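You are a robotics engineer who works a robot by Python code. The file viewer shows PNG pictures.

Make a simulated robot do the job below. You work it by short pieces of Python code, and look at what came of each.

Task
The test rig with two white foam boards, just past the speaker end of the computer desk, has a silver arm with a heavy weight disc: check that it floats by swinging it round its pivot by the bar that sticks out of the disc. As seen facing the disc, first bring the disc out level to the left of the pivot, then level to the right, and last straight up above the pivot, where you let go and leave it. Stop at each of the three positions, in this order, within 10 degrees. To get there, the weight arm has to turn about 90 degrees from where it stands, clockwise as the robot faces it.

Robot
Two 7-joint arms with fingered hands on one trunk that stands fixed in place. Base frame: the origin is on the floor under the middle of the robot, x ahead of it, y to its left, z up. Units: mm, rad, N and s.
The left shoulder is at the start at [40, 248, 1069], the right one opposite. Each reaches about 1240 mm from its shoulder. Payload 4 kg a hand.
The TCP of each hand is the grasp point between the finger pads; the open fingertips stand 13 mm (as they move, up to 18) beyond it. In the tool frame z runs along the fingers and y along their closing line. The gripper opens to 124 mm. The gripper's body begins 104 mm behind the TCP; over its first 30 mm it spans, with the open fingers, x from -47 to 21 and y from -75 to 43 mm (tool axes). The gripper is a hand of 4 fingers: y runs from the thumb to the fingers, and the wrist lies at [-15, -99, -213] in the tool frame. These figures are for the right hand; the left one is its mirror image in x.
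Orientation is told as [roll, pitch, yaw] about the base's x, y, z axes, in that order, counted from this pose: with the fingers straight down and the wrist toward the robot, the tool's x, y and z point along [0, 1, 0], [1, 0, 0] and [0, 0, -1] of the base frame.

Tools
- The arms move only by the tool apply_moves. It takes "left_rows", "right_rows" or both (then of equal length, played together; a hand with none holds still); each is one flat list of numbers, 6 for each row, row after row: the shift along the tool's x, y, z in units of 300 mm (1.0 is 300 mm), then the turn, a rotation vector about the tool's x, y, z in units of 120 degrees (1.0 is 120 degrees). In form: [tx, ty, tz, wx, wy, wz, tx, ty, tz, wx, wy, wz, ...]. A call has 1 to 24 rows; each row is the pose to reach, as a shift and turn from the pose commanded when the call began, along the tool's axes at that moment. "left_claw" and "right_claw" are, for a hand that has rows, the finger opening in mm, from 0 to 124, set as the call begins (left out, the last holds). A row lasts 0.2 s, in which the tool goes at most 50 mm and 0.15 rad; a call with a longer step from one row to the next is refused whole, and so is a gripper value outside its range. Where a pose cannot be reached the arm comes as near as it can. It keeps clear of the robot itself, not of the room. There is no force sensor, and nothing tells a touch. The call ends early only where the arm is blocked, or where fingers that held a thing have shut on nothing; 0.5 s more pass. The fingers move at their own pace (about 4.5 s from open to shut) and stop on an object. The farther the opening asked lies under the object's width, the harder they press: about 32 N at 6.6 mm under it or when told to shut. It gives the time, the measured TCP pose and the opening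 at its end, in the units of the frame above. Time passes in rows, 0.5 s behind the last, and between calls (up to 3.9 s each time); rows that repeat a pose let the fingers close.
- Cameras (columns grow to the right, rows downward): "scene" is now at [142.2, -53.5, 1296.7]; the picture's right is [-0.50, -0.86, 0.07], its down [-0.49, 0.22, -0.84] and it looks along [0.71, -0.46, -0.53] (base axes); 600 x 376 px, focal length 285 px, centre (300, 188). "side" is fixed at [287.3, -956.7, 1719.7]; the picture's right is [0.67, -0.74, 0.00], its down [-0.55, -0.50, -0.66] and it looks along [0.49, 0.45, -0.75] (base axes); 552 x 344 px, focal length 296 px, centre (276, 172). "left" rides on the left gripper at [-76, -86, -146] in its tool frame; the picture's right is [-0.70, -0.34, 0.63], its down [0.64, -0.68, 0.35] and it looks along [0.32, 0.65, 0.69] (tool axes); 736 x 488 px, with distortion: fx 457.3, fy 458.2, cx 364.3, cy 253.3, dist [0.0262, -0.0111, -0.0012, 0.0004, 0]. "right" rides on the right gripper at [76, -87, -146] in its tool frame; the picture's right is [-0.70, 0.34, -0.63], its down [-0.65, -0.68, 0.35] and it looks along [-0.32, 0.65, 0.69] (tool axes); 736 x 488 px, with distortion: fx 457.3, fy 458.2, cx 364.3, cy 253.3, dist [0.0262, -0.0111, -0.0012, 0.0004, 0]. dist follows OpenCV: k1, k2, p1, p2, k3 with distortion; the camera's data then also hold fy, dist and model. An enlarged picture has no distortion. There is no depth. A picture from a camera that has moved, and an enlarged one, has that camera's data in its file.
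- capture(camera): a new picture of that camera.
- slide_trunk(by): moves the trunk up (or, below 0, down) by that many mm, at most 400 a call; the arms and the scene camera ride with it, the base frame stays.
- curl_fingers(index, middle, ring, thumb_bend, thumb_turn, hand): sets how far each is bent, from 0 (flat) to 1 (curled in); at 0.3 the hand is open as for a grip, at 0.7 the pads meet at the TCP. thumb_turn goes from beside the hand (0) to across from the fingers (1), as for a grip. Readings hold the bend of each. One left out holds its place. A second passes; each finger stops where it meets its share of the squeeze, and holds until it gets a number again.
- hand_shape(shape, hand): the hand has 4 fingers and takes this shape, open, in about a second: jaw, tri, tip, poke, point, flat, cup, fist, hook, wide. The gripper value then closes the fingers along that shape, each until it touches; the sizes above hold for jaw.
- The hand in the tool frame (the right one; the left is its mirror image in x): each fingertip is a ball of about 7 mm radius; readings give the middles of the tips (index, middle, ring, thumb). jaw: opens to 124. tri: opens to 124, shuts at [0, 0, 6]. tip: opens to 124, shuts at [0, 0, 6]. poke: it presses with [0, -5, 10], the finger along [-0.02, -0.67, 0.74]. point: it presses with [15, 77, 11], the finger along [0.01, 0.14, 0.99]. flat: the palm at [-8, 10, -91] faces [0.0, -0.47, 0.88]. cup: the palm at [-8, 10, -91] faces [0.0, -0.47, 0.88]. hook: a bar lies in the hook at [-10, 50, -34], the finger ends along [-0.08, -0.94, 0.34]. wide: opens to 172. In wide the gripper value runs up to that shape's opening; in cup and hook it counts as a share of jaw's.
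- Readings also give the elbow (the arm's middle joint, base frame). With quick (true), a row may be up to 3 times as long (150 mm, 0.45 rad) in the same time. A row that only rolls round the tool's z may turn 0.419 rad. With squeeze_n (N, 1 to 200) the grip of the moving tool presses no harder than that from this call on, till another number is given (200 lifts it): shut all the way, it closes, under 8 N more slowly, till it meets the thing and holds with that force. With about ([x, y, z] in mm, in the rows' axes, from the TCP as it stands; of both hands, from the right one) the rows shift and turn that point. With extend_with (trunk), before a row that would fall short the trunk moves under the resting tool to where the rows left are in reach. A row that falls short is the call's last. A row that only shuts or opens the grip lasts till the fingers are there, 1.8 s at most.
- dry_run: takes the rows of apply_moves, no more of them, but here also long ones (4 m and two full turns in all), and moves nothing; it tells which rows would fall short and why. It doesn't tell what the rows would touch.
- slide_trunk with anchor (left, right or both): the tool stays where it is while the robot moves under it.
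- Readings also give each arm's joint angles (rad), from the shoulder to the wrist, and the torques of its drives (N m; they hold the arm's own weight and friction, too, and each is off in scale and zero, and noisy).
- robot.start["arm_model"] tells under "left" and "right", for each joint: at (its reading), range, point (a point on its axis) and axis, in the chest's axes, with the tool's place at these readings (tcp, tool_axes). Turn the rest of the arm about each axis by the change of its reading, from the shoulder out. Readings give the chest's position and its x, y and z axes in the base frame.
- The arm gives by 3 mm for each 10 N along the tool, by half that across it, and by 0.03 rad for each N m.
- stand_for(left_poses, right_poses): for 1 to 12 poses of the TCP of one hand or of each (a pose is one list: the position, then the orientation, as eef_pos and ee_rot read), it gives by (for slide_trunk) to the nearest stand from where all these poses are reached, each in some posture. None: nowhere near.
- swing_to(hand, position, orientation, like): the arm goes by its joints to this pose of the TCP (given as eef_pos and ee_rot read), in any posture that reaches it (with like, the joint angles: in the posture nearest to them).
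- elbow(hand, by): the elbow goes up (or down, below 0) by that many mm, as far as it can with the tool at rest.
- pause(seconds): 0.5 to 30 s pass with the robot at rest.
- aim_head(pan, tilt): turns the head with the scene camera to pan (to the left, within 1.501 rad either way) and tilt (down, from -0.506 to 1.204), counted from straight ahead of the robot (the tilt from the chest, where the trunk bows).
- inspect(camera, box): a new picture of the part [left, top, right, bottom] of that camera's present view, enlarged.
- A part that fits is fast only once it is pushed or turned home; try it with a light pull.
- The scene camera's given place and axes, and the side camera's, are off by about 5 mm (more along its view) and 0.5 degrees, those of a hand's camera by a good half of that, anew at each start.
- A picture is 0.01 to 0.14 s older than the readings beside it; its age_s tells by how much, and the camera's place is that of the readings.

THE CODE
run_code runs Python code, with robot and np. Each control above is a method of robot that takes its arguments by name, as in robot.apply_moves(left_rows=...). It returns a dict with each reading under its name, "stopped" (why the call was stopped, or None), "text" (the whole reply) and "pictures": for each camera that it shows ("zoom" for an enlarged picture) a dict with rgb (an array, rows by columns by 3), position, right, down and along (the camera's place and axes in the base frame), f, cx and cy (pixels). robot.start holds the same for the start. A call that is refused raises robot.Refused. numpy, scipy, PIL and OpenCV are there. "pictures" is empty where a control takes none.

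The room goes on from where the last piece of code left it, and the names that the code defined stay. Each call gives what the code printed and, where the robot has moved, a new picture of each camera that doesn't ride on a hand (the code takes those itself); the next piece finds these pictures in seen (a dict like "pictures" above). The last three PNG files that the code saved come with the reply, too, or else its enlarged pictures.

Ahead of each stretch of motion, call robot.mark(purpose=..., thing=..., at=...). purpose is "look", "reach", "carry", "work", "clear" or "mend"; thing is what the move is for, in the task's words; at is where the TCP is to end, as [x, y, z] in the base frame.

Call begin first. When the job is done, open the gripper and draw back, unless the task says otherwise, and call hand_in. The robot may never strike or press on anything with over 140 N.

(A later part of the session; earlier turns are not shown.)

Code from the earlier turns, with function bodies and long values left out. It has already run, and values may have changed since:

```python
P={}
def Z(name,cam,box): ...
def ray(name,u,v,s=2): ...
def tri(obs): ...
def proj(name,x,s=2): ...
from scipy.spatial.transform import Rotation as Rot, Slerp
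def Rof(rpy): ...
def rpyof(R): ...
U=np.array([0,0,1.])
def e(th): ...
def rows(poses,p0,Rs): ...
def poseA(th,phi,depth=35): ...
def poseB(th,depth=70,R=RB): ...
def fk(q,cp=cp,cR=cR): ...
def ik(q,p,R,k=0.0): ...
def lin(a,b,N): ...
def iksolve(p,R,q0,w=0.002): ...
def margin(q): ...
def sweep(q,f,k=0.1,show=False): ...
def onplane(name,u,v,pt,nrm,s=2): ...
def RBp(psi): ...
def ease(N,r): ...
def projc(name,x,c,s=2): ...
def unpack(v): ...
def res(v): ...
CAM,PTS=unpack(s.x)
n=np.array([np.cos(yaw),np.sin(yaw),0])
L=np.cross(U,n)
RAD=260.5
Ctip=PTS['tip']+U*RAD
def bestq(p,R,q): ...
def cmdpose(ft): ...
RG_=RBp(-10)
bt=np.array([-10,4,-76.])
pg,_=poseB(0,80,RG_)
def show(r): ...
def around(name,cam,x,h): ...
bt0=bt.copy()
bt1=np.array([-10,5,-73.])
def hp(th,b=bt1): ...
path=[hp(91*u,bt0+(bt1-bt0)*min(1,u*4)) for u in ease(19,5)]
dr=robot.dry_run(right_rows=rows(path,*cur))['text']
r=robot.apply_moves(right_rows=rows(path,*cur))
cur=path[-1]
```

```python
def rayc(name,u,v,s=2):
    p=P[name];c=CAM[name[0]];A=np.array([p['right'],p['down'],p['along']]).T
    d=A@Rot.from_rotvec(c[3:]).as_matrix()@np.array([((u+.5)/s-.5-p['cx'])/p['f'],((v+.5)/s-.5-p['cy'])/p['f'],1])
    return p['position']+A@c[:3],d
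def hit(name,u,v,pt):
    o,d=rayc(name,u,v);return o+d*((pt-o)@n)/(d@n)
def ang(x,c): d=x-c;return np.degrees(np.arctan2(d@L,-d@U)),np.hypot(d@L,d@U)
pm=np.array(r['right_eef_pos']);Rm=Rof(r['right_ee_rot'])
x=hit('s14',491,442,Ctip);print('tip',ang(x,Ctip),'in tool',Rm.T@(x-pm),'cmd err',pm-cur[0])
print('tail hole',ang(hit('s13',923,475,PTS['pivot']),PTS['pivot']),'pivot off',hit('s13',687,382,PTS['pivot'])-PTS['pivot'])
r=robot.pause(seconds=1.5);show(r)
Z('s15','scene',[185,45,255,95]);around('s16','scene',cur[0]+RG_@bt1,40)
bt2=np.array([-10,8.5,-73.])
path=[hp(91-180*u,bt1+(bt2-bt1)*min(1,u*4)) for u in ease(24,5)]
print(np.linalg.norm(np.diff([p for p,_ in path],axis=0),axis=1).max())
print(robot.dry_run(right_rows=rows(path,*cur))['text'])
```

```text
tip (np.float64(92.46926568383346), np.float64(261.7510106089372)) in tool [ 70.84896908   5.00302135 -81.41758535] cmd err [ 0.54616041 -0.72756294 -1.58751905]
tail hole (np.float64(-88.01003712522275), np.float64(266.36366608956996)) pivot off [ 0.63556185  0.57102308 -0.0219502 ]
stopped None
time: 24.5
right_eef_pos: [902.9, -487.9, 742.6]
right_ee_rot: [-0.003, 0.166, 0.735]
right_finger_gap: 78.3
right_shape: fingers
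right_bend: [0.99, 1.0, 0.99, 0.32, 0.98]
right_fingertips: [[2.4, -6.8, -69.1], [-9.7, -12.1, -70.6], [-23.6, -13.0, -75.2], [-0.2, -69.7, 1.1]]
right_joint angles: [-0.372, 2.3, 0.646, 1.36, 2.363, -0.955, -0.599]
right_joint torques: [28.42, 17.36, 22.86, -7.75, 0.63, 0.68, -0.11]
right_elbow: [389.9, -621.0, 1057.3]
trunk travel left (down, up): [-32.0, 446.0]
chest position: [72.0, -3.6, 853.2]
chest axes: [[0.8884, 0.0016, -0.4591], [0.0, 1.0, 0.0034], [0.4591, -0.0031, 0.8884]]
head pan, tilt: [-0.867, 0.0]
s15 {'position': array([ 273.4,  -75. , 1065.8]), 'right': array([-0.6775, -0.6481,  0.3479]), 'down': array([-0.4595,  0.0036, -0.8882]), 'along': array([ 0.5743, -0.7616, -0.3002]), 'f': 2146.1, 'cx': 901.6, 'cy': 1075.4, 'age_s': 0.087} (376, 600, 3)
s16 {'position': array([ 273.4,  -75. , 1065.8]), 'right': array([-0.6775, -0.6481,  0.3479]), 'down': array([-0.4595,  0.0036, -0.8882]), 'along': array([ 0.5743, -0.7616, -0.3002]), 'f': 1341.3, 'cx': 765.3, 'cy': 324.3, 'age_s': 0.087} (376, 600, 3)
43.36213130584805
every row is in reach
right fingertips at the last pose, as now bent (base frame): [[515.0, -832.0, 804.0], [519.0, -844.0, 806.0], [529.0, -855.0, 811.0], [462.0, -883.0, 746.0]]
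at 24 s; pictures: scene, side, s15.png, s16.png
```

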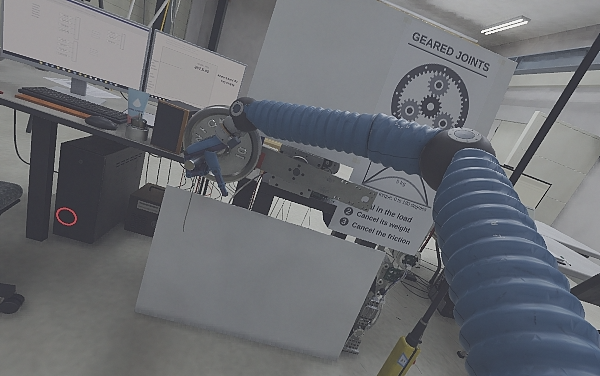

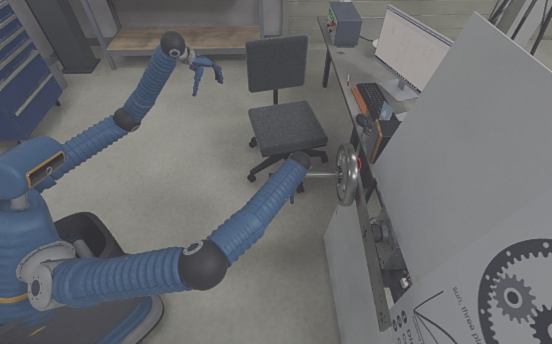

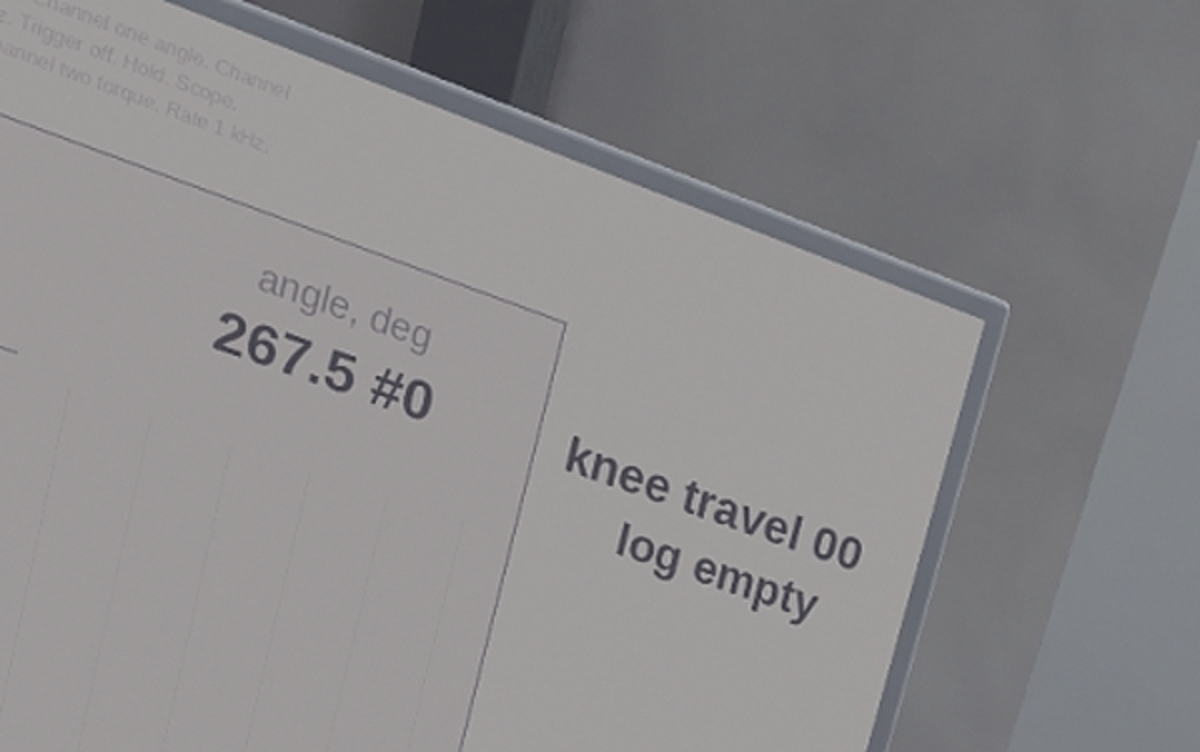

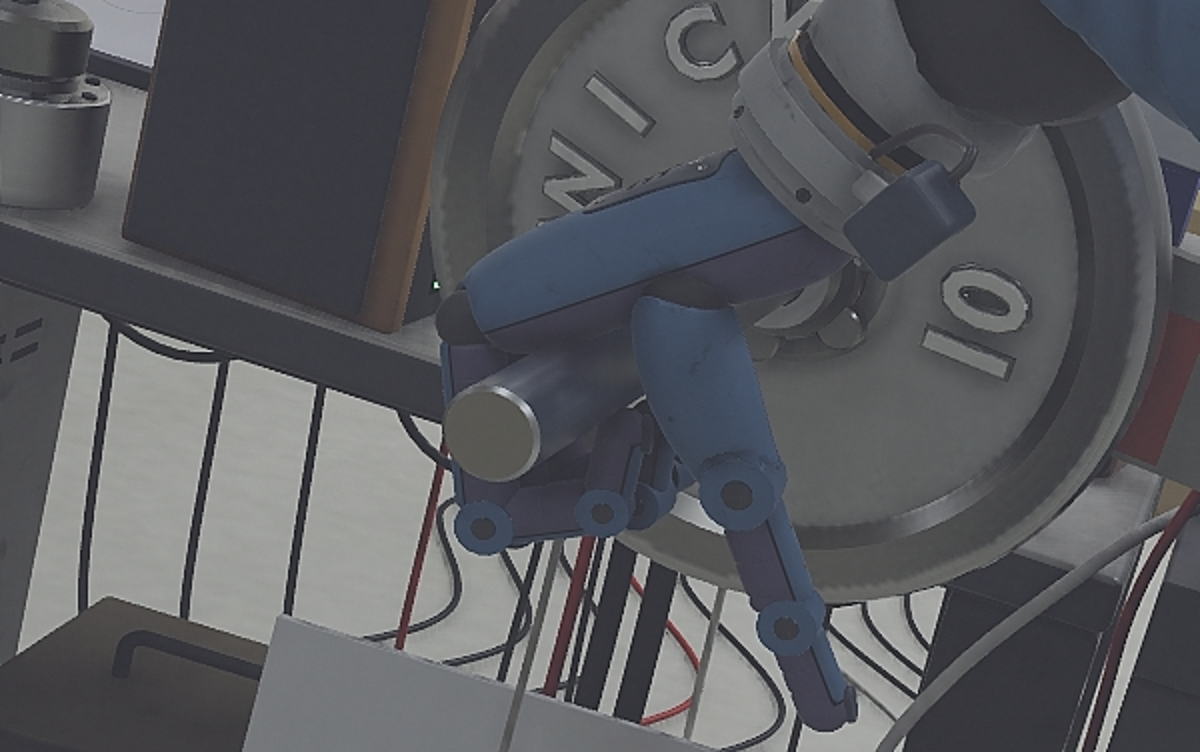

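```python
print('bar in tool (hand cam)',Rm.T@(hit('r13',540,217,Ctip)-pm))
bt2=np.array([-10,7.,-78.])
path=[hp(91-180*u,bt1+(bt2-bt1)*min(1,u*4)) for u in ease(24,5)]
dr=robot.dry_run(right_rows=rows(path,*cur))['text'];assert dr.startswith('every'),dr
robot.mark(purpose='work',thing='the bar that sticks out of the disc',at=[float(v) for v in path[-1][0]])
r=robot.apply_moves(right_rows=rows(path,*cur));cur=path[-1];show(r)
if r['stopped'] is None: r=robot.pause(seconds=1.5);show(r)
print(cur[0])
Z('r17','right',[200,20,600,380])
Z('s17','scene',[185,45,255,95])
around('s18','scene',PTS['pivot']-L*80-n*100,110)
```

```text
bar in tool (hand cam) [ 70.88843515  -9.75752423 -90.46096869]
stopped None
time: 29.9
right_eef_pos: [514.0, -836.8, 730.9]
right_ee_rot: [-0.001, 0.18, 0.733]
right_finger_gap: 78.5
right_shape: fingers
right_bend: [1.0, 1.0, 1.0, 0.32, 0.98]
right_fingertips: [[4.2, -8.6, -69.9], [-9.7, -12.1, -70.6], [-24.3, -13.1, -76.0], [-0.2, -69.7, 1.1]]
right_joint angles: [-0.035, 1.314, 1.038, 1.606, 1.712, -1.775, -0.813]
right_joint torques: [6.47, 30.95, 21.58, 4.28, -0.06, -0.11, -0.19]
right_elbow: [69.1, -759.1, 739.4]
right joints allow a turn about the tool's z of: [2.269, -0.698]
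trunk travel left (down, up): [-32.0, 446.0]
chest position: [70.3, -3.1, 850.0]
chest axes: [[0.889, 0.0022, -0.4579], [-0.0001, 1.0, 0.0046], [0.4579, -0.004, 0.889]]
head pan, tilt: [-0.867, 0.0]
stopped None
time: 31.4
right_eef_pos: [513.8, -836.9, 730.8]
right_ee_rot: [-0.001, 0.18, 0.733]
right_finger_gap: 79.1
right_shape: fingers
right_bend: [1.0, 1.0, 1.0, 0.32, 0.98]
right_fingertips: [[4.7, -9.3, -71.3], [-9.7, -12.1, -70.6], [-24.3, -13.1, -76.0], [-0.2, -69.7, 1.1]]
right_joint angles: [-0.037, 1.316, 1.038, 1.606, 1.712, -1.775, -0.813]
right_joint torques: [5.78, 30.26, 20.35, 3.78, 0.01, -0.02, -0.22]
right_elbow: [69.1, -759.1, 739.4]
trunk travel left (down, up): [-32.0, 446.0]
chest position: [70.3, -3.0, 850.1]
chest axes: [[0.889, 0.0021, -0.4578], [0.0, 1.0, 0.0045], [0.4578, -0.004, 0.889]]
head pan, tilt: [-0.867, 0.0]
[ 512.94784846 -837.21549703  730.11807289]
r17 {'position': array([ 418.5, -819.9,  888.8]), 'right': array([ 0.7959, -0.2177,  0.5649]), 'down': array([-0.1111, -0.9697, -0.2173]), 'along': array([ 0.595 ,  0.1101, -0.7961]), 'f': 622.6, 'cx': 320.1, 'cy': 314.4, 'age_s': 0.119} (486, 736, 3)
s17 {'position': array([ 271.6,  -76.1, 1066. ]), 'right': array([-0.678 , -0.6485,  0.3462]), 'down': array([-0.4582,  0.0045, -0.8888]), 'along': array([ 0.5748, -0.7612, -0.3002]), 'f': 2146.1, 'cx': 901.6, 'cy': 1075.4, 'age_s': 0.096} (376, 600, 3)
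s18 {'position': array([ 271.6,  -76.1, 1066. ]), 'right': array([-0.678 , -0.6485,  0.3462]), 'down': array([-0.4582,  0.0045, -0.8888]), 'along': array([ 0.5748, -0.7612, -0.3002]), 'f': 487.8, 'cx': 270.9, 'cy': 189.7, 'age_s': 0.095} (376, 600, 3)
at 32 s; pictures: scene, side, r17.png, s17.png, s18.png
```

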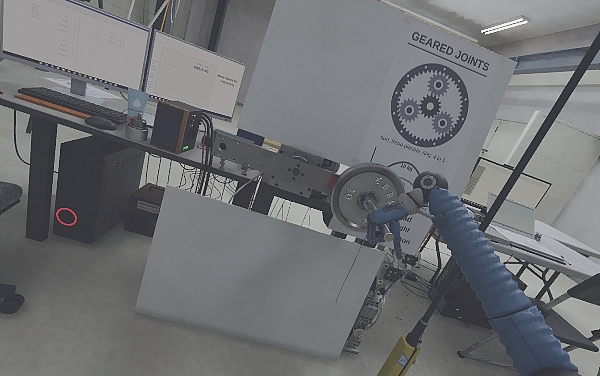

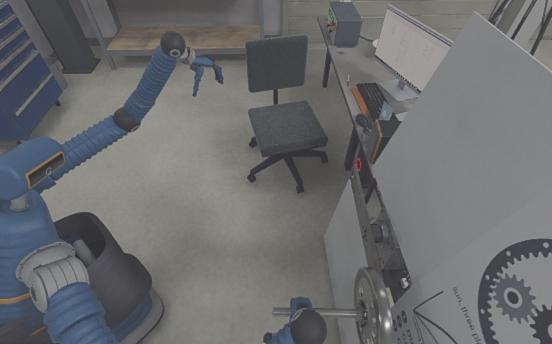

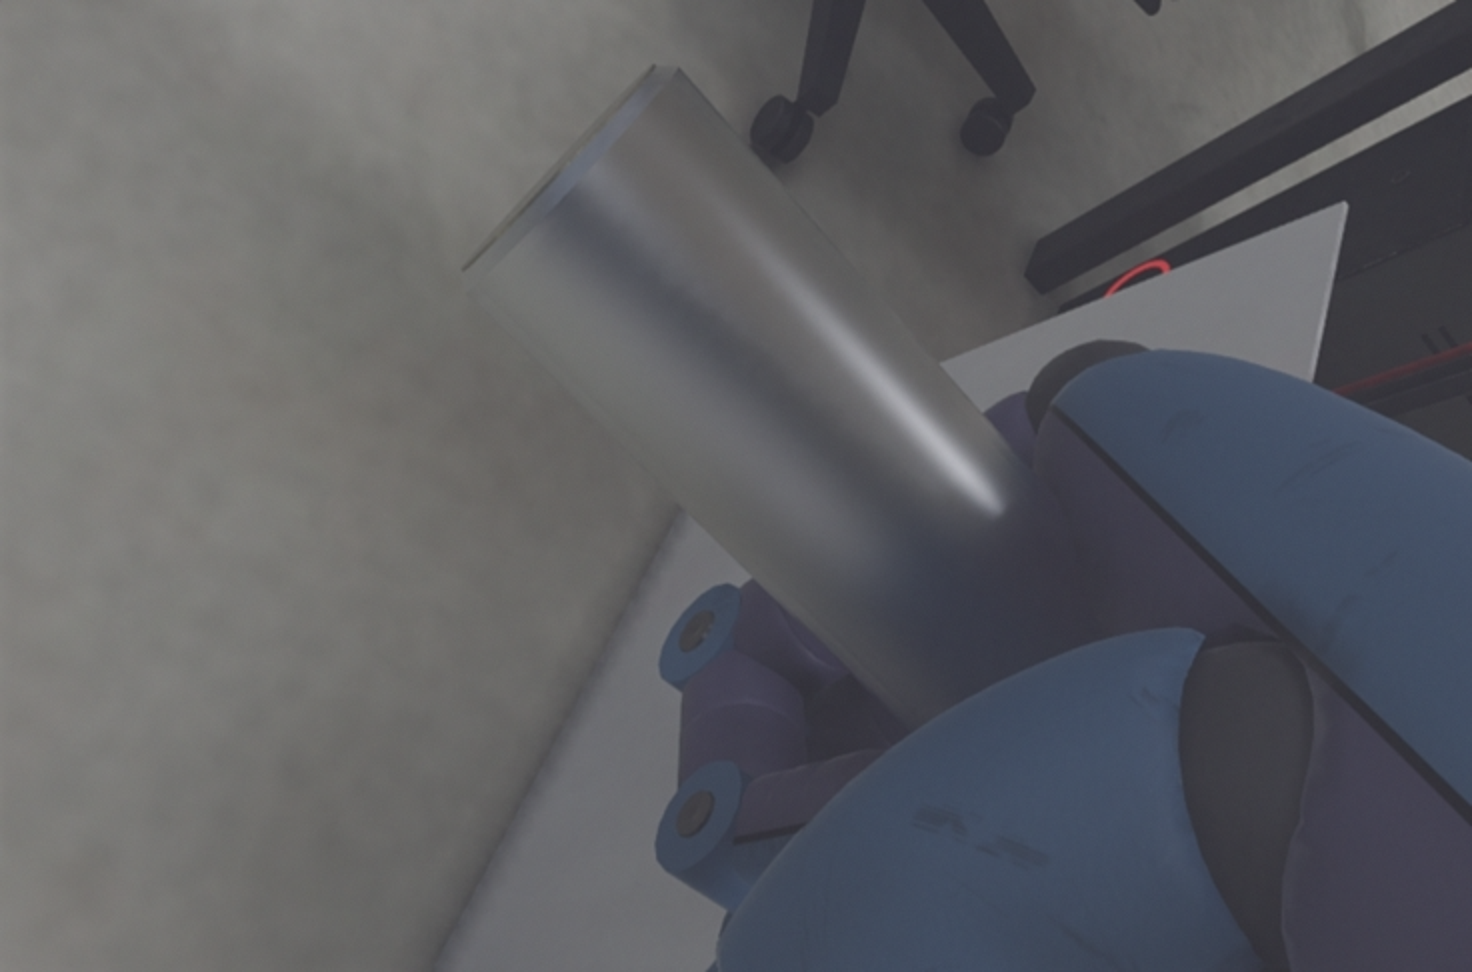

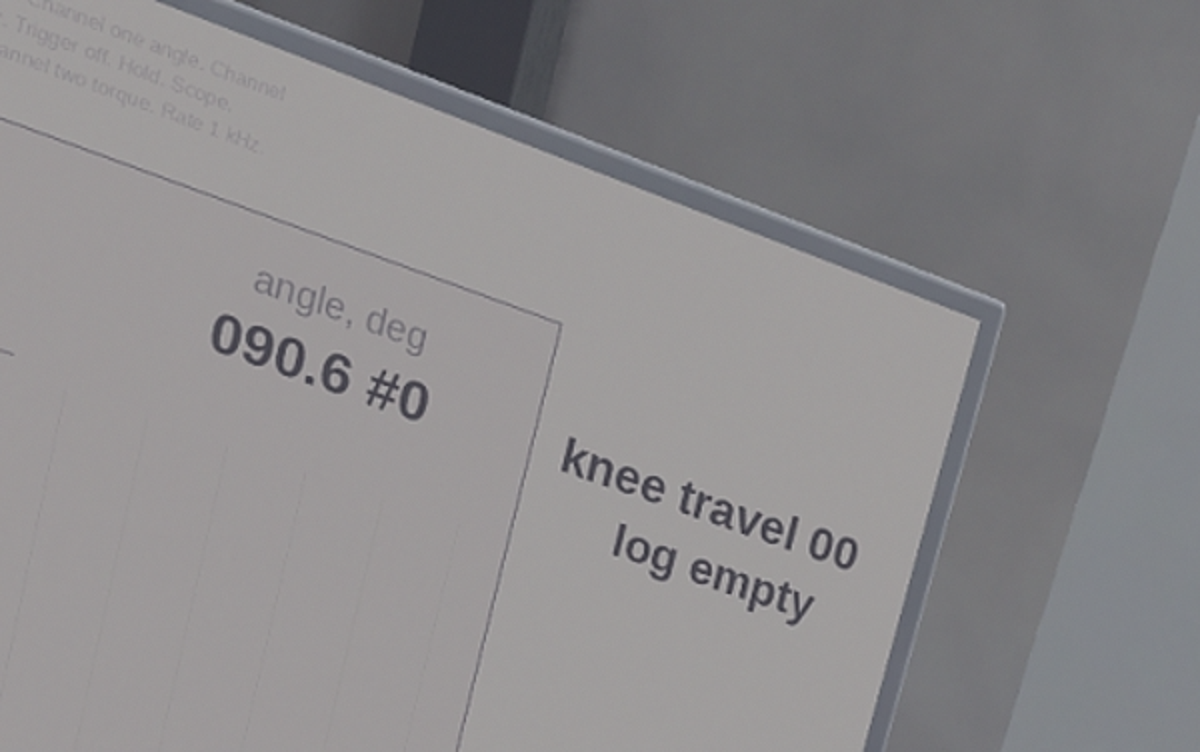

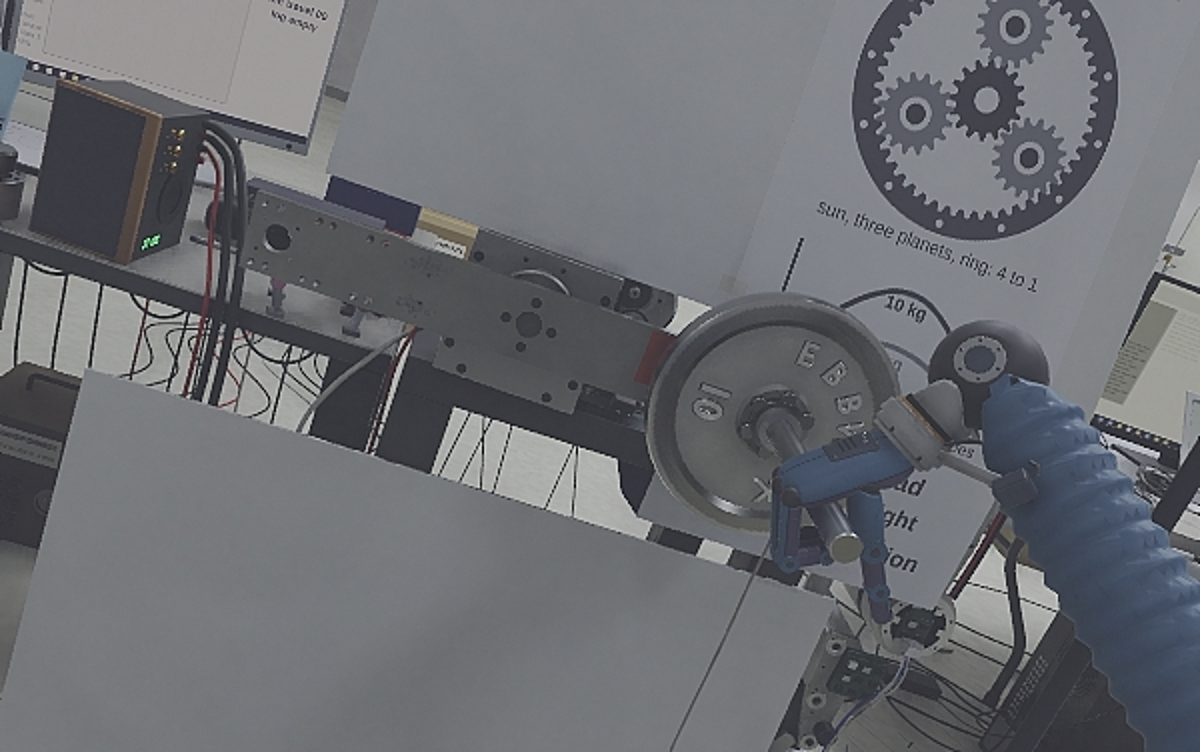

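```python
cpn=np.array(r['chest position']);cRn=np.array(r['chest axes']).T
fk.__defaults__=(cpn,cRn)
qn=np.array(r['right_joint angles'])
pm=np.array(r['right_eef_pos']);Rm=Rof(r['right_ee_rot'])
print('bar in tool',Rm.T@(Ctip+RAD*e(-90.6)+n*80-pm), ang(hit('s18',846,547,Ctip),Ctip))
bt3=np.array([-10,7.,-79.])
def hq(th,psi,b): R=RBp(psi);return Ctip+RAD*e(th)+n*80-R@b,R
for psi in [-10,5,20,35,50]:
    path=[hq(-89-90.5*u,-10+(psi+10)*u,bt2+(bt3-bt2)*u) for u in ease(20,6)]
    a=robot.dry_run(right_rows=rows(path,*cur))['text'].split('\n')[0]
    pe,Re=path[-1]
    ext=[(pe-Re[:,2]*35,Re),(pe-Re[:,2]*45-n*100,Re),(pe-Re[:,2]*45-n*250,Re)]
    b=robot.dry_run(right_rows=rows(path+ext,*cur))['text'].split('\n')[0]
    print(psi,a,'|',b)
    for k in [0,0.1]:
        q=qn.copy()
        for p,R in path: q=ik(q,p,R,k)
        print('   ',q.round(2),fk(q)[3][3].round(0),fk(q)[3][5].round(0))
```

```text
bar in tool [ -9.76986993   4.52727166 -84.35561219] (np.float64(-90.89630459310453), np.float64(260.94241192749297))
-10 every row is in reach | every row is in reach
    [-0.13  1.94  1.04  1.33  2.07 -1.64 -0.57] [ 241. -721. 1003.] [ 670. -716. 1221.]
    [-0.13  1.94  1.04  1.33  2.07 -1.64 -0.57] [ 241. -721. 1003.] [ 670. -716. 1221.]
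5 every row is in reach | every row is in reach
    [-0.1   1.86  1.03  1.39  2.17 -1.43 -0.58] [ 216. -737.  974.] [ 643. -741. 1195.]
    [-0.12  1.86  1.06  1.39  2.17 -1.44 -0.58] [ 217. -737.  971.] [ 643. -741. 1195.]
20 every row is in reach | every row is in reach
    [-0.08  1.78  1.01  1.44  2.3  -1.22 -0.64] [ 193. -749.  943.] [ 622. -759. 1161.]
    [-0.11  1.78  1.05  1.44  2.29 -1.22 -0.63] [ 194. -749.  940.] [ 622. -759. 1161.]
35 every row is in reach | every row is in reach
    [-0.05  1.71  0.96  1.5   2.47 -1.   -0.75] [ 173. -757.  914.] [ 608. -772. 1120.]
    [-0.09  1.71  1.01  1.5   2.45 -1.01 -0.74] [ 175. -758.  911.] [ 608. -772. 1120.]
50 every row is in reach | every row is in reach
    [-0.02  1.66  0.88  1.55  2.72 -0.8  -0.95] [ 159. -762.  891.] [ 603. -776. 1076.]
    [-0.06  1.66  0.93  1.55  2.71 -0.8  -0.94] [ 160. -762.  888.] [ 603. -776. 1076.]
at 32 s; pictures: scene, side
```

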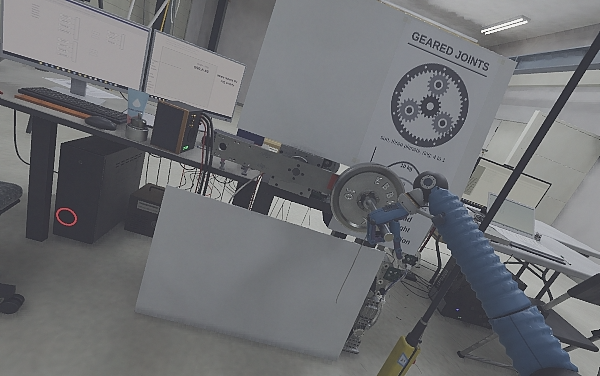

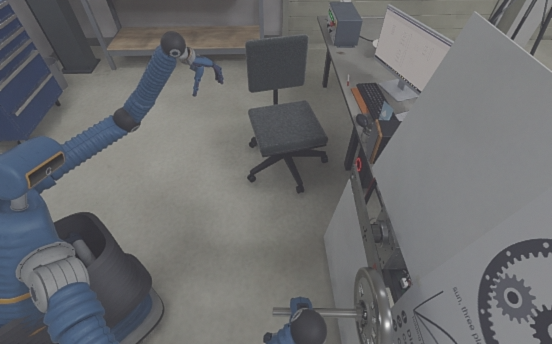

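```python
bt3=np.array([-10,5.,-80.5])
path=[hq(-89-90.7*u,-10+20*u,bt2+(bt3-bt2)*min(1,2*u)) for u in ease(20,6)]
dr=robot.dry_run(right_rows=rows(path,*cur))['text'];assert dr.startswith('every'),dr
robot.mark(purpose='work',thing='the bar that sticks out of the disc',at=[float(v) for v in path[-1][0]])
r=robot.apply_moves(right_rows=rows(path,*cur));cur=path[-1];show(r)
if r['stopped'] is None: r=robot.pause(seconds=1.0);show(r)
print(cur[0],rpyof(cur[1]))
Z('r19','right',[200,20,600,380])
Z('s19','scene',[185,45,255,95])
around('s20','scene',cur[0]+cur[1]@bt3,50)
```

```text
stopped None
time: 36.3
right_eef_pos: [728.5, -644.3, 989.5]
right_ee_rot: [0.0, -0.177, 0.734]
right_finger_gap: 79.3
right_shape: fingers
right_bend: [1.0, 0.98, 1.0, 0.32, 0.98]
right_fingertips: [[3.1, -7.3, -69.9], [-8.6, -2.9, -66.9], [-25.1, -14.1, -76.7], [-0.2, -69.7, 1.1]]
right_joint angles: [-0.105, 1.834, 1.054, 1.419, 2.204, -1.363, -0.579]
right_joint torques: [17.06, 28.82, 23.37, -0.41, 0.52, 0.86, -0.08]
right_elbow: [205.4, -741.1, 966.1]
right joints allow a turn about the tool's z of: [3.665, -1.222]
trunk travel left (down, up): [-32.0, 446.0]
chest position: [71.9, -3.8, 851.3]
chest axes: [[0.8885, 0.0022, -0.4589], [-0.0001, 1.0, 0.0045], [0.4589, -0.004, 0.8885]]
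head pan, tilt: [-0.867, 0.0]
stopped None
time: 37.3
right_eef_pos: [728.1, -644.6, 989.6]
right_ee_rot: [0.002, -0.173, 0.732]
right_finger_gap: 79.7
right_shape: fingers
right_bend: [0.99, 0.98, 1.0, 0.32, 0.98]
right_fingertips: [[2.6, -5.9, -69.0], [-9.0, -1.2, -67.2], [-25.1, -14.1, -76.7], [-0.2, -69.7, 1.1]]
right_joint angles: [-0.105, 1.833, 1.054, 1.421, 2.203, -1.363, -0.579]
right_joint torques: [16.36, 28.31, 22.48, -1.03, 0.59, 0.88, -0.15]
right_elbow: [202.9, -738.7, 964.2]
trunk travel left (down, up): [-32.0, 446.0]
chest position: [71.9, -3.9, 851.3]
chest axes: [[0.8885, 0.0021, -0.4589], [0.0, 1.0, 0.0045], [0.4589, -0.004, 0.8885]]
head pan, tilt: [-0.867, 0.0]
[ 727.61946351 -644.34292646  990.61505638] [-0.         -0.17453293  0.7319603 ]
r19 {'position': array([ 596.6, -663. , 1119.6]), 'right': array([ 0.6307, -0.3697,  0.6824]), 'down': array([-0.023 , -0.8877, -0.4598]), 'along': array([ 0.7757,  0.2743, -0.5683]), 'f': 622.6, 'cx': 320.1, 'cy': 314.4, 'age_s': 0.118} (486, 736, 3)
s19 {'position': array([ 272.7,  -76.2, 1065.5]), 'right': array([-0.6776, -0.6485,  0.347 ]), 'down': array([-0.4592,  0.0045, -0.8883]), 'along': array([ 0.5745, -0.7612, -0.3009]), 'f': 2146.1, 'cx': 901.6, 'cy': 1075.4, 'age_s': 0.111} (376, 600, 3)
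s20 {'position': array([ 272.7,  -76.2, 1065.5]), 'right': array([-0.6776, -0.6485,  0.347 ]), 'down': array([-0.4592,  0.0045, -0.8883]), 'along': array([ 0.5745, -0.7612, -0.3009]), 'f': 1073.1, 'cx': 194.7, 'cy': 518.9, 'age_s': 0.09} (376, 600, 3)
at 38 s; pictures: scene, side, r19.png, s19.png, s20.png
```

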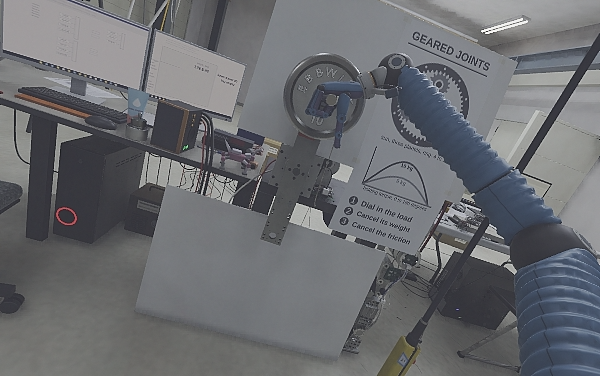

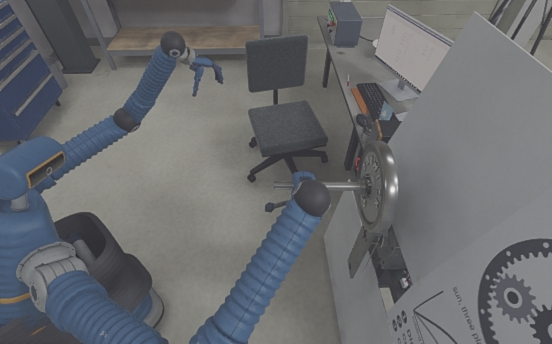

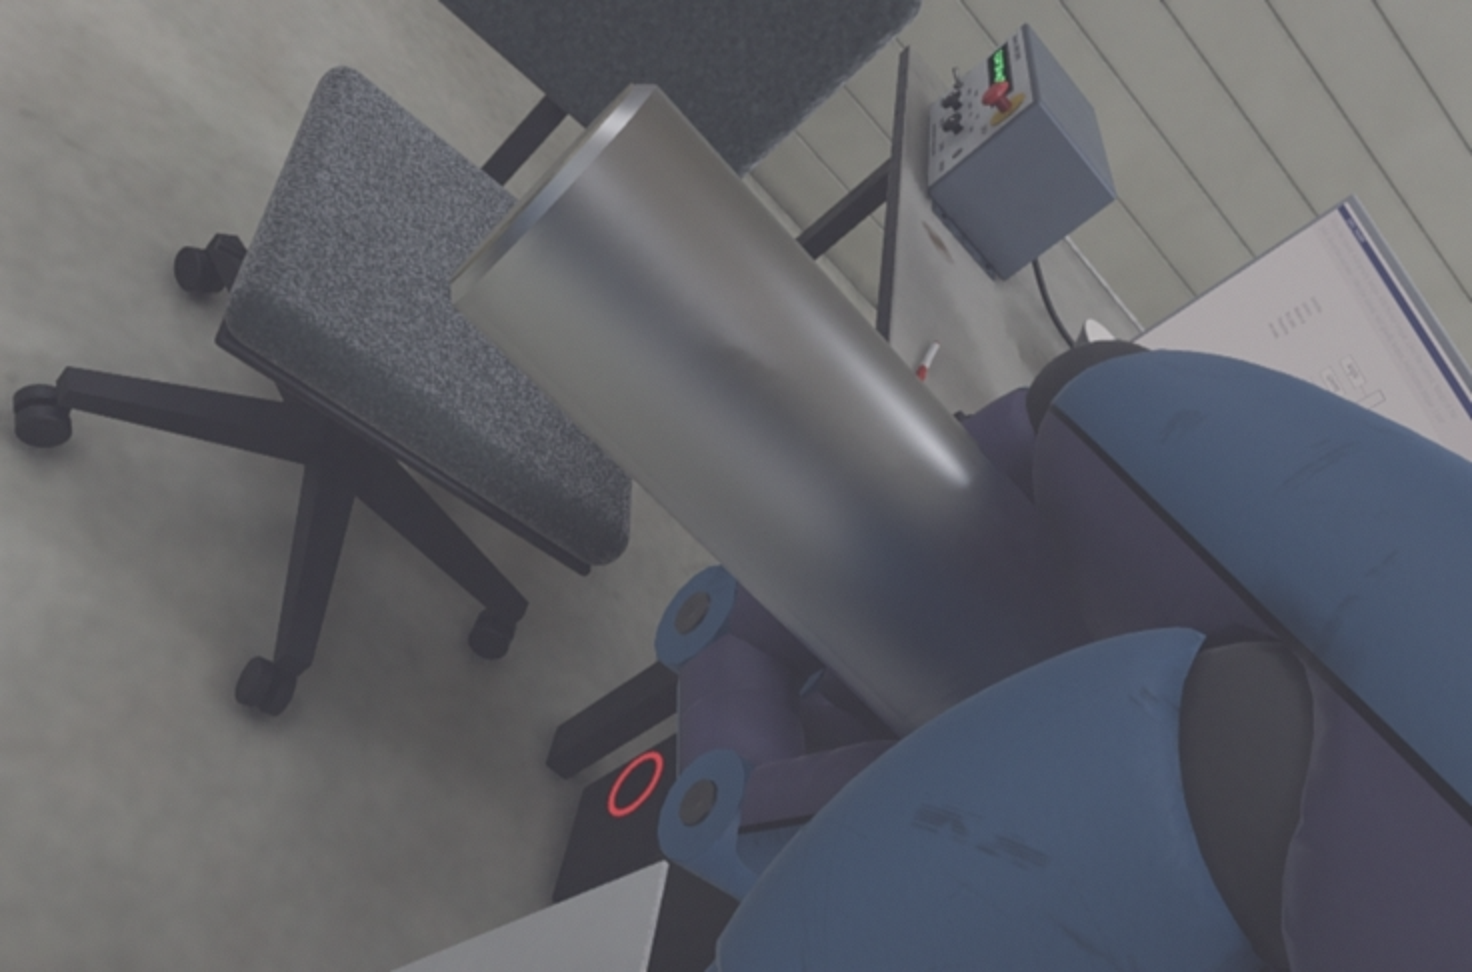

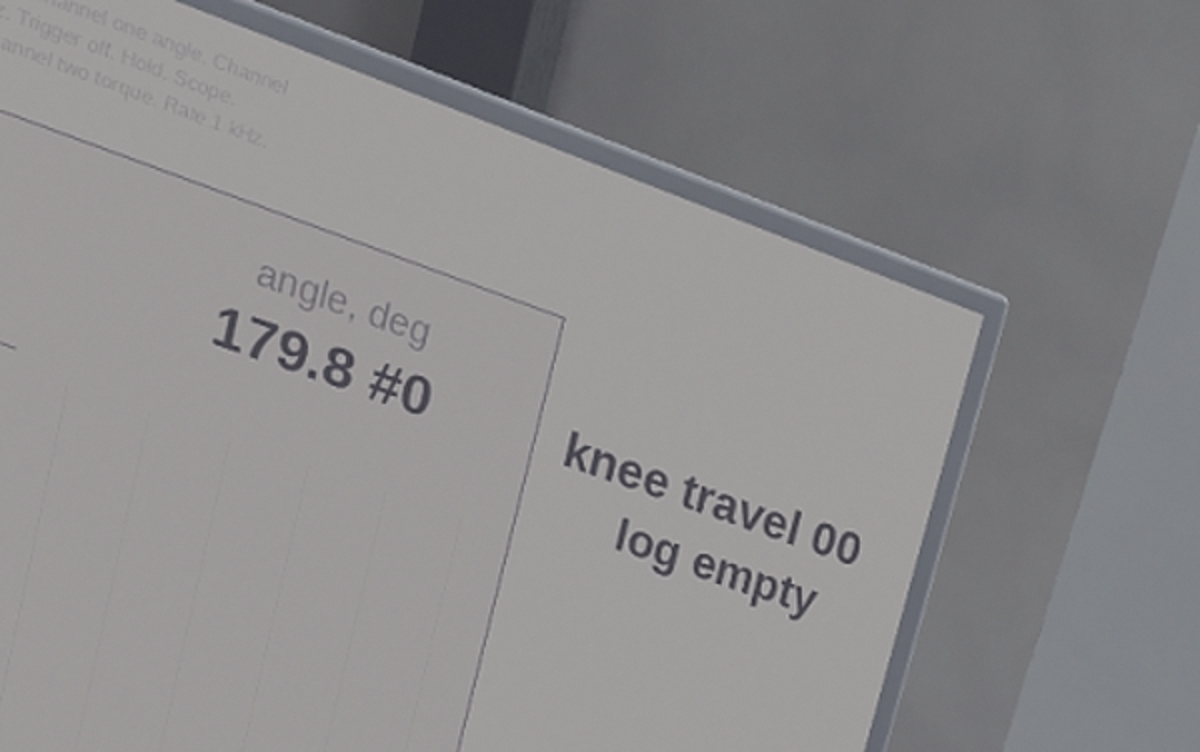

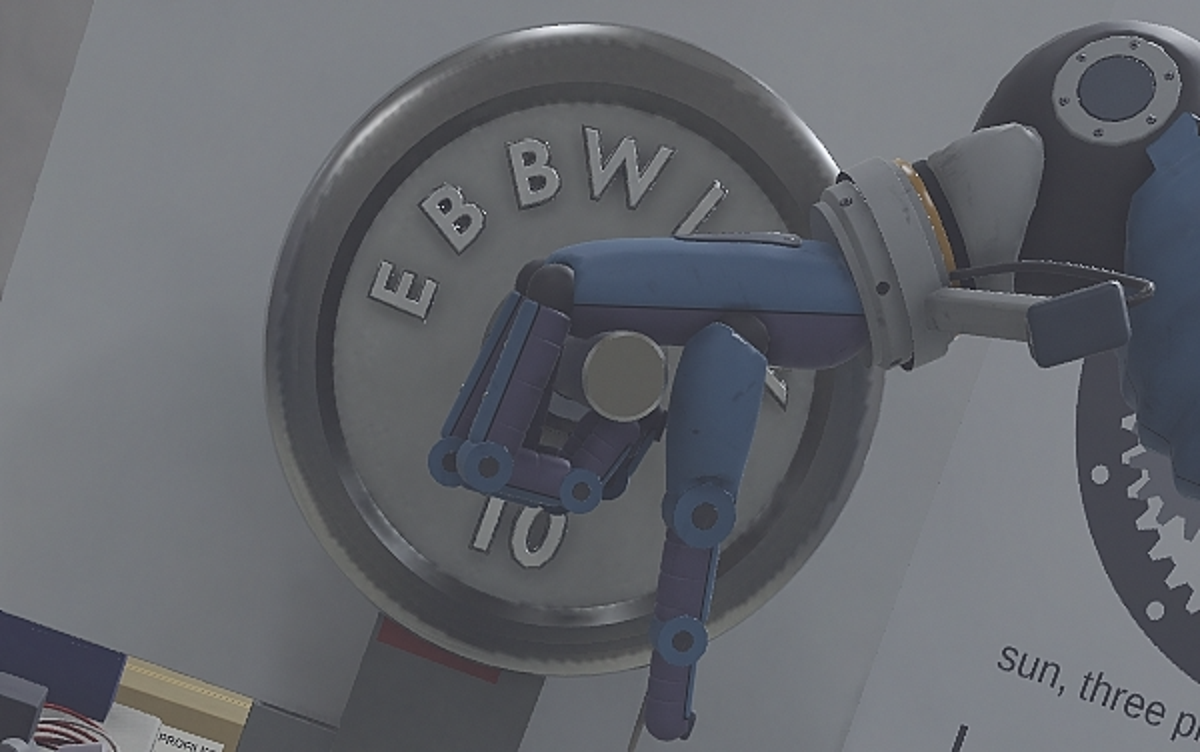

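```python
pe,Re=cur
out=pe+Re@np.array([0,-4,-22.])-n*230
robot.mark(purpose='clear',thing='the bar that sticks out of the disc',at=[float(v) for v in out])
r=robot.curl_fingers(index=0.3,middle=0.3,ring=0.3,hand='right');show(r)
Z('s21','scene',[185,45,255,95])
around('s22','scene',cur[0]+cur[1]@bt3,50)
```

```text
stopped None
time: 39.4
right_eef_pos: [728.2, -645.5, 990.5]
right_ee_rot: [-0.001, -0.173, 0.735]
right_finger_gap: 67.9
right_shape: fingers
right_bend: [0.87, 0.85, 0.88, 0.32, 0.98]
right_fingertips: [[6.1, -2.2, -46.9], [-10.4, 3.8, -44.2], [-27.9, -12.6, -51.6], [-0.2, -69.7, 1.1]]
right_joint angles: [-0.105, 1.834, 1.054, 1.419, 2.203, -1.365, -0.579]
right_joint torques: [15.8, 27.35, 21.64, -1.29, 0.54, 0.42, -0.08]
right_elbow: [206.2, -743.0, 964.8]
trunk travel left (down, up): [-32.0, 446.0]
chest position: [71.8, -3.7, 851.4]
chest axes: [[0.8885, 0.002, -0.4588], [0.0, 1.0, 0.0043], [0.4588, -0.0039, 0.8885]]
head pan, tilt: [-0.867, 0.0]
s21 {'position': array([ 272.6,  -76. , 1065.6]), 'right': array([-0.6776, -0.6484,  0.3471]), 'down': array([-0.4592,  0.0043, -0.8883]), 'along': array([ 0.5745, -0.7613, -0.3007]), 'f': 2146.1, 'cx': 901.6, 'cy': 1075.4, 'age_s': 0.103} (376, 600, 3)
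s22 {'position': array([ 272.6,  -76. , 1065.6]), 'right': array([-0.6776, -0.6484,  0.3471]), 'down': array([-0.4592,  0.0043, -0.8883]), 'along': array([ 0.5745, -0.7613, -0.3007]), 'f': 1073.1, 'cx': 194.7, 'cy': 518.9, 'age_s': 0.102} (376, 600, 3)
at 40 s; pictures: scene, side, s21.png, s22.png
```

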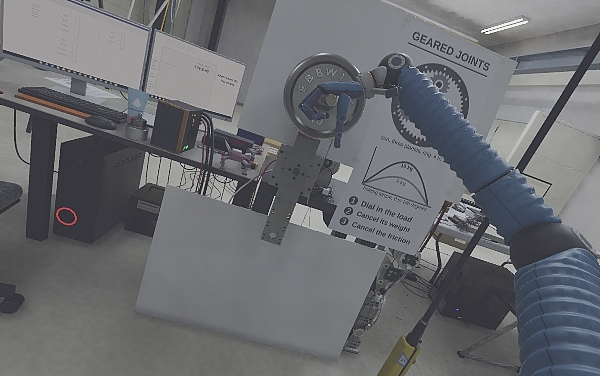

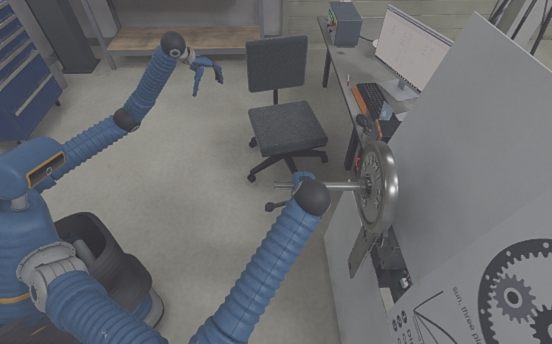

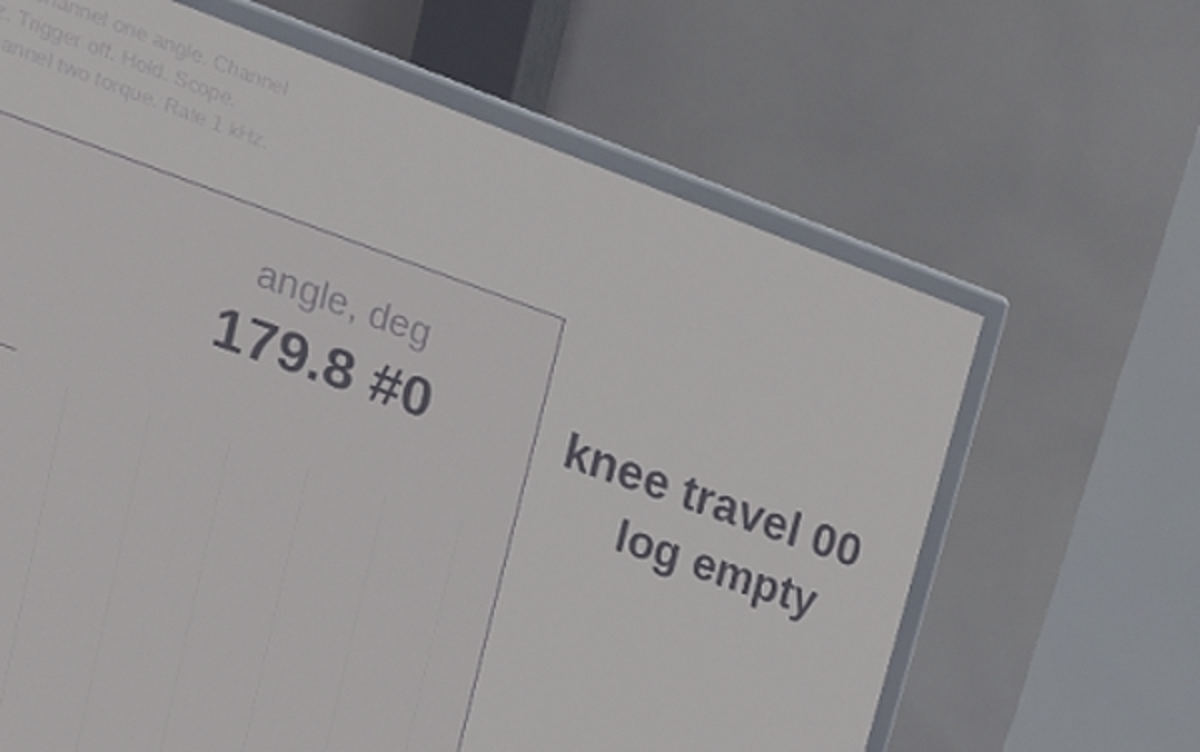

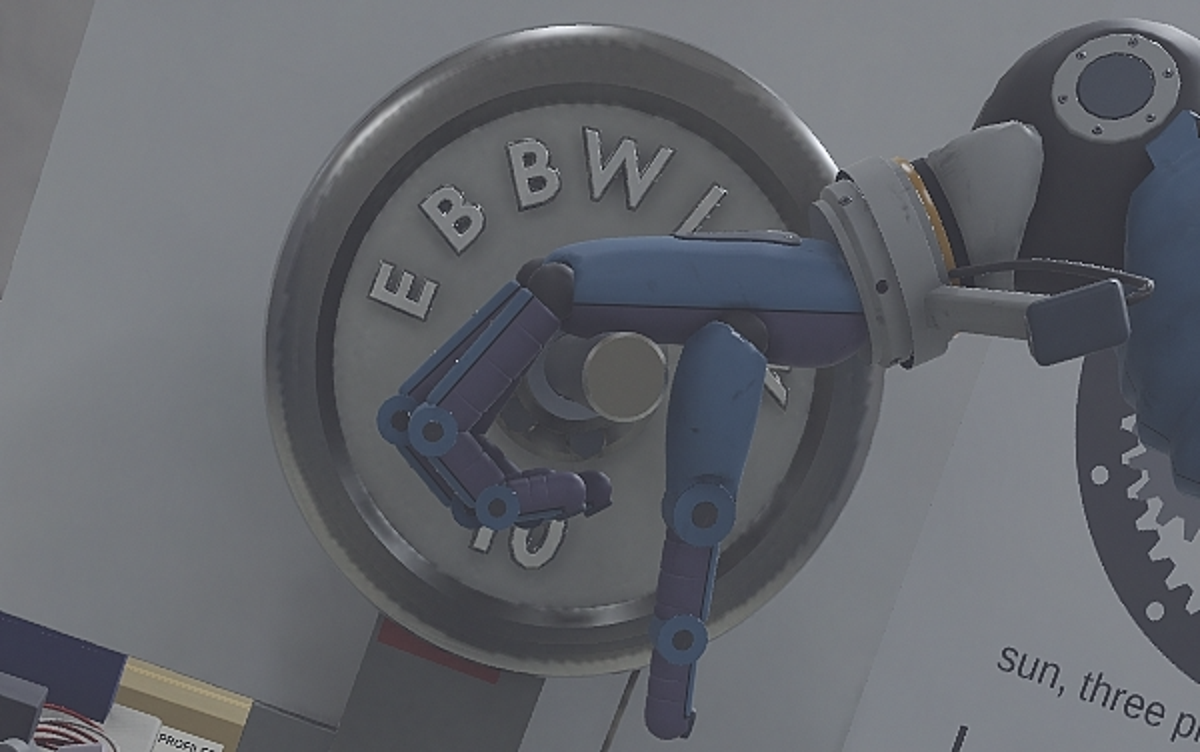

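```python
N=18
lift=np.r_[ease(9,2),np.ones(N-9)];back=np.r_[np.zeros(3),ease(N-3,5)]
path=[(pe+Re@np.array([0,-2,-28.])*a-n*250*b,Re) for a,b in zip(lift,back)]
dr=robot.dry_run(right_rows=rows(path,*cur))['text'];assert dr.startswith('every'),dr
robot.mark(purpose='clear',thing='the bar that sticks out of the disc',at=[float(v) for v in path[-1][0]])
r=robot.apply_moves(right_rows=rows(path,*cur),right_claw=124);cur=path[-1];show(r)
Z('s23','scene',[185,45,255,95])
Z('s24','scene',[120,30,460,260])
```

```text
stopped None
time: 43.7
right_eef_pos: [556.8, -462.0, 1017.2]
right_ee_rot: [0.001, -0.174, 0.73]
right_finger_gap: 116.7
right_shape: jaw
right_bend: [0.3, 0.3, 0.3, 0.22, 0.98]
right_fingertips: [[8.8, 68.6, 4.6], [-9.6, 68.6, 5.6], [-25.5, 70.0, 0.4], [-0.2, -69.7, 1.1]]
right_joint angles: [0.157, 1.679, 1.101, 1.984, 2.114, -1.398, -0.065]
right_joint torques: [10.79, 27.16, 17.81, -4.05, 0.18, 0.95, -0.19]
right_elbow: [143.7, -757.1, 915.0]
right joints allow a turn about the tool's z of: [3.491, -1.745]
trunk travel left (down, up): [-32.0, 446.0]
chest position: [71.4, -3.4, 851.4]
chest axes: [[0.8888, 0.0018, -0.4583], [0.0, 1.0, 0.0039], [0.4583, -0.0035, 0.8888]]
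head pan, tilt: [-0.867, 0.0]
s23 {'position': array([ 272. ,  -75.5, 1065.7]), 'right': array([-0.6778, -0.6483,  0.347 ]), 'down': array([-0.4587,  0.004 , -0.8886]), 'along': array([ 0.5746, -0.7614, -0.3001]), 'f': 2146.1, 'cx': 901.6, 'cy': 1075.4, 'age_s': 0.104} (376, 600, 3)
s24 {'position': array([ 272. ,  -75.5, 1065.8]), 'right': array([-0.6778, -0.6483,  0.347 ]), 'down': array([-0.4587,  0.004 , -0.8886]), 'along': array([ 0.5746, -0.7614, -0.3001]), 'f': 466.6, 'cx': 316.3, 'cy': 258.3, 'age_s': 0.096} (376, 600, 3)
at 44 s; pictures: scene, side, s23.png, s24.png
```

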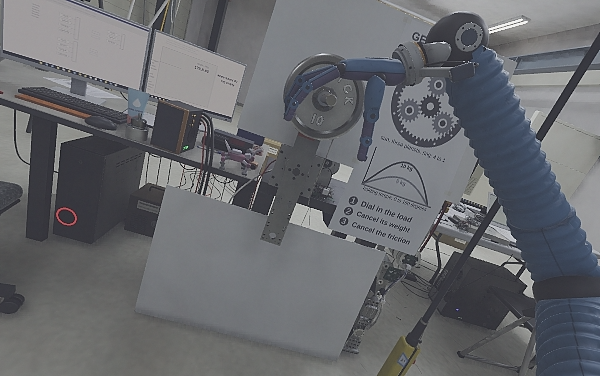

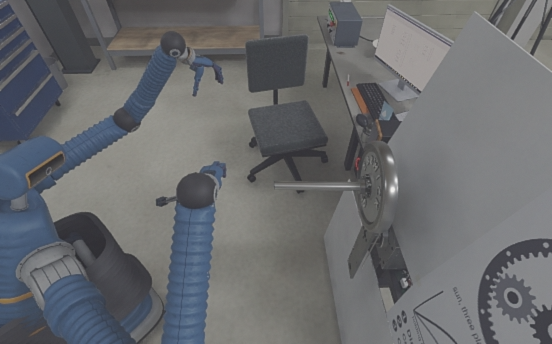

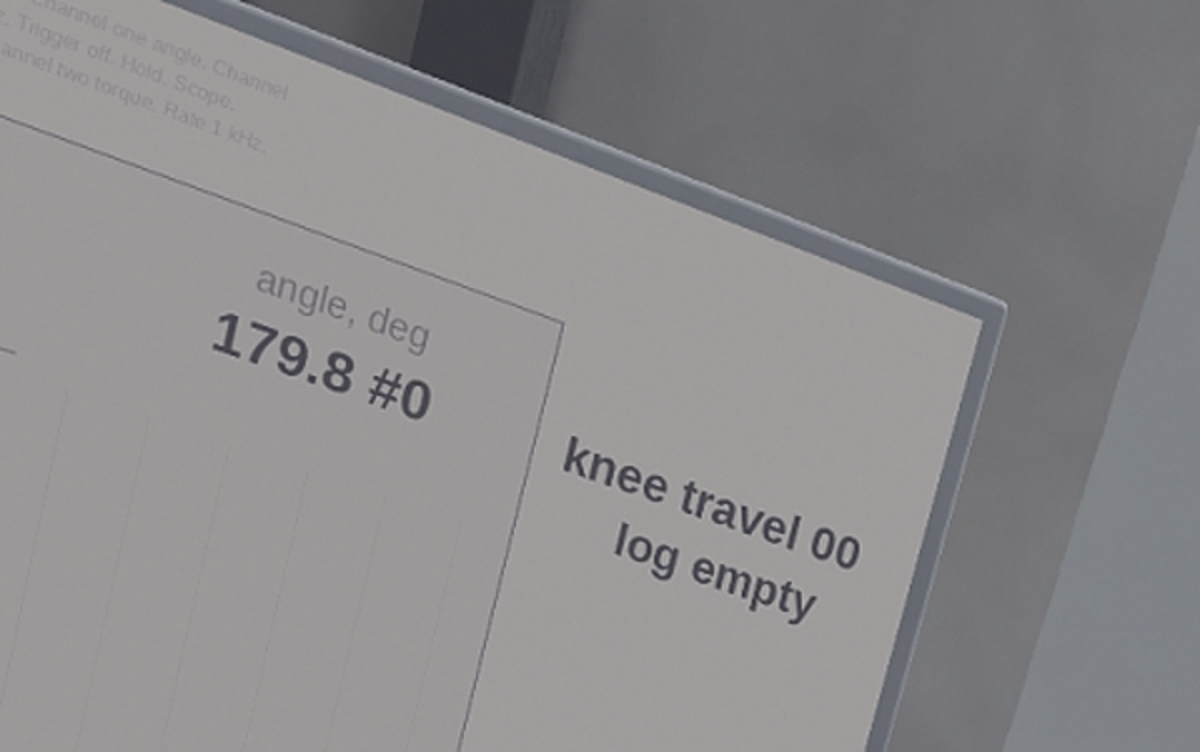

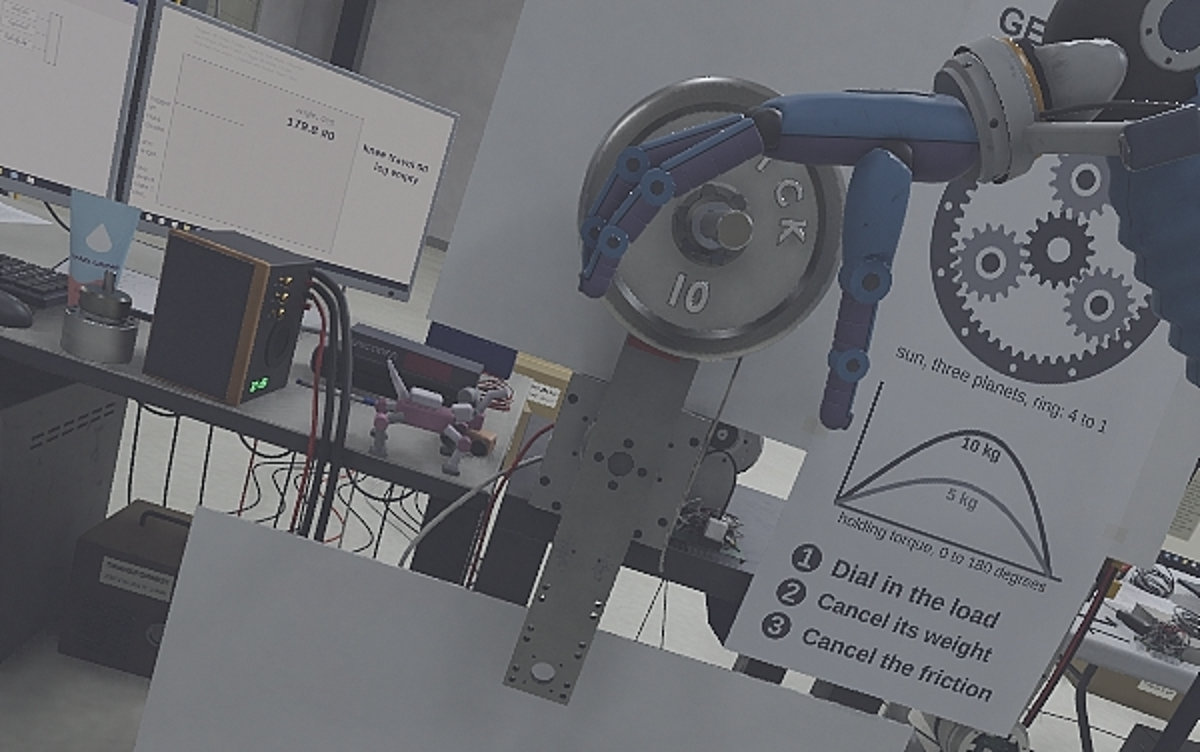

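Request:
hand_in()

```text
Handed in.
```

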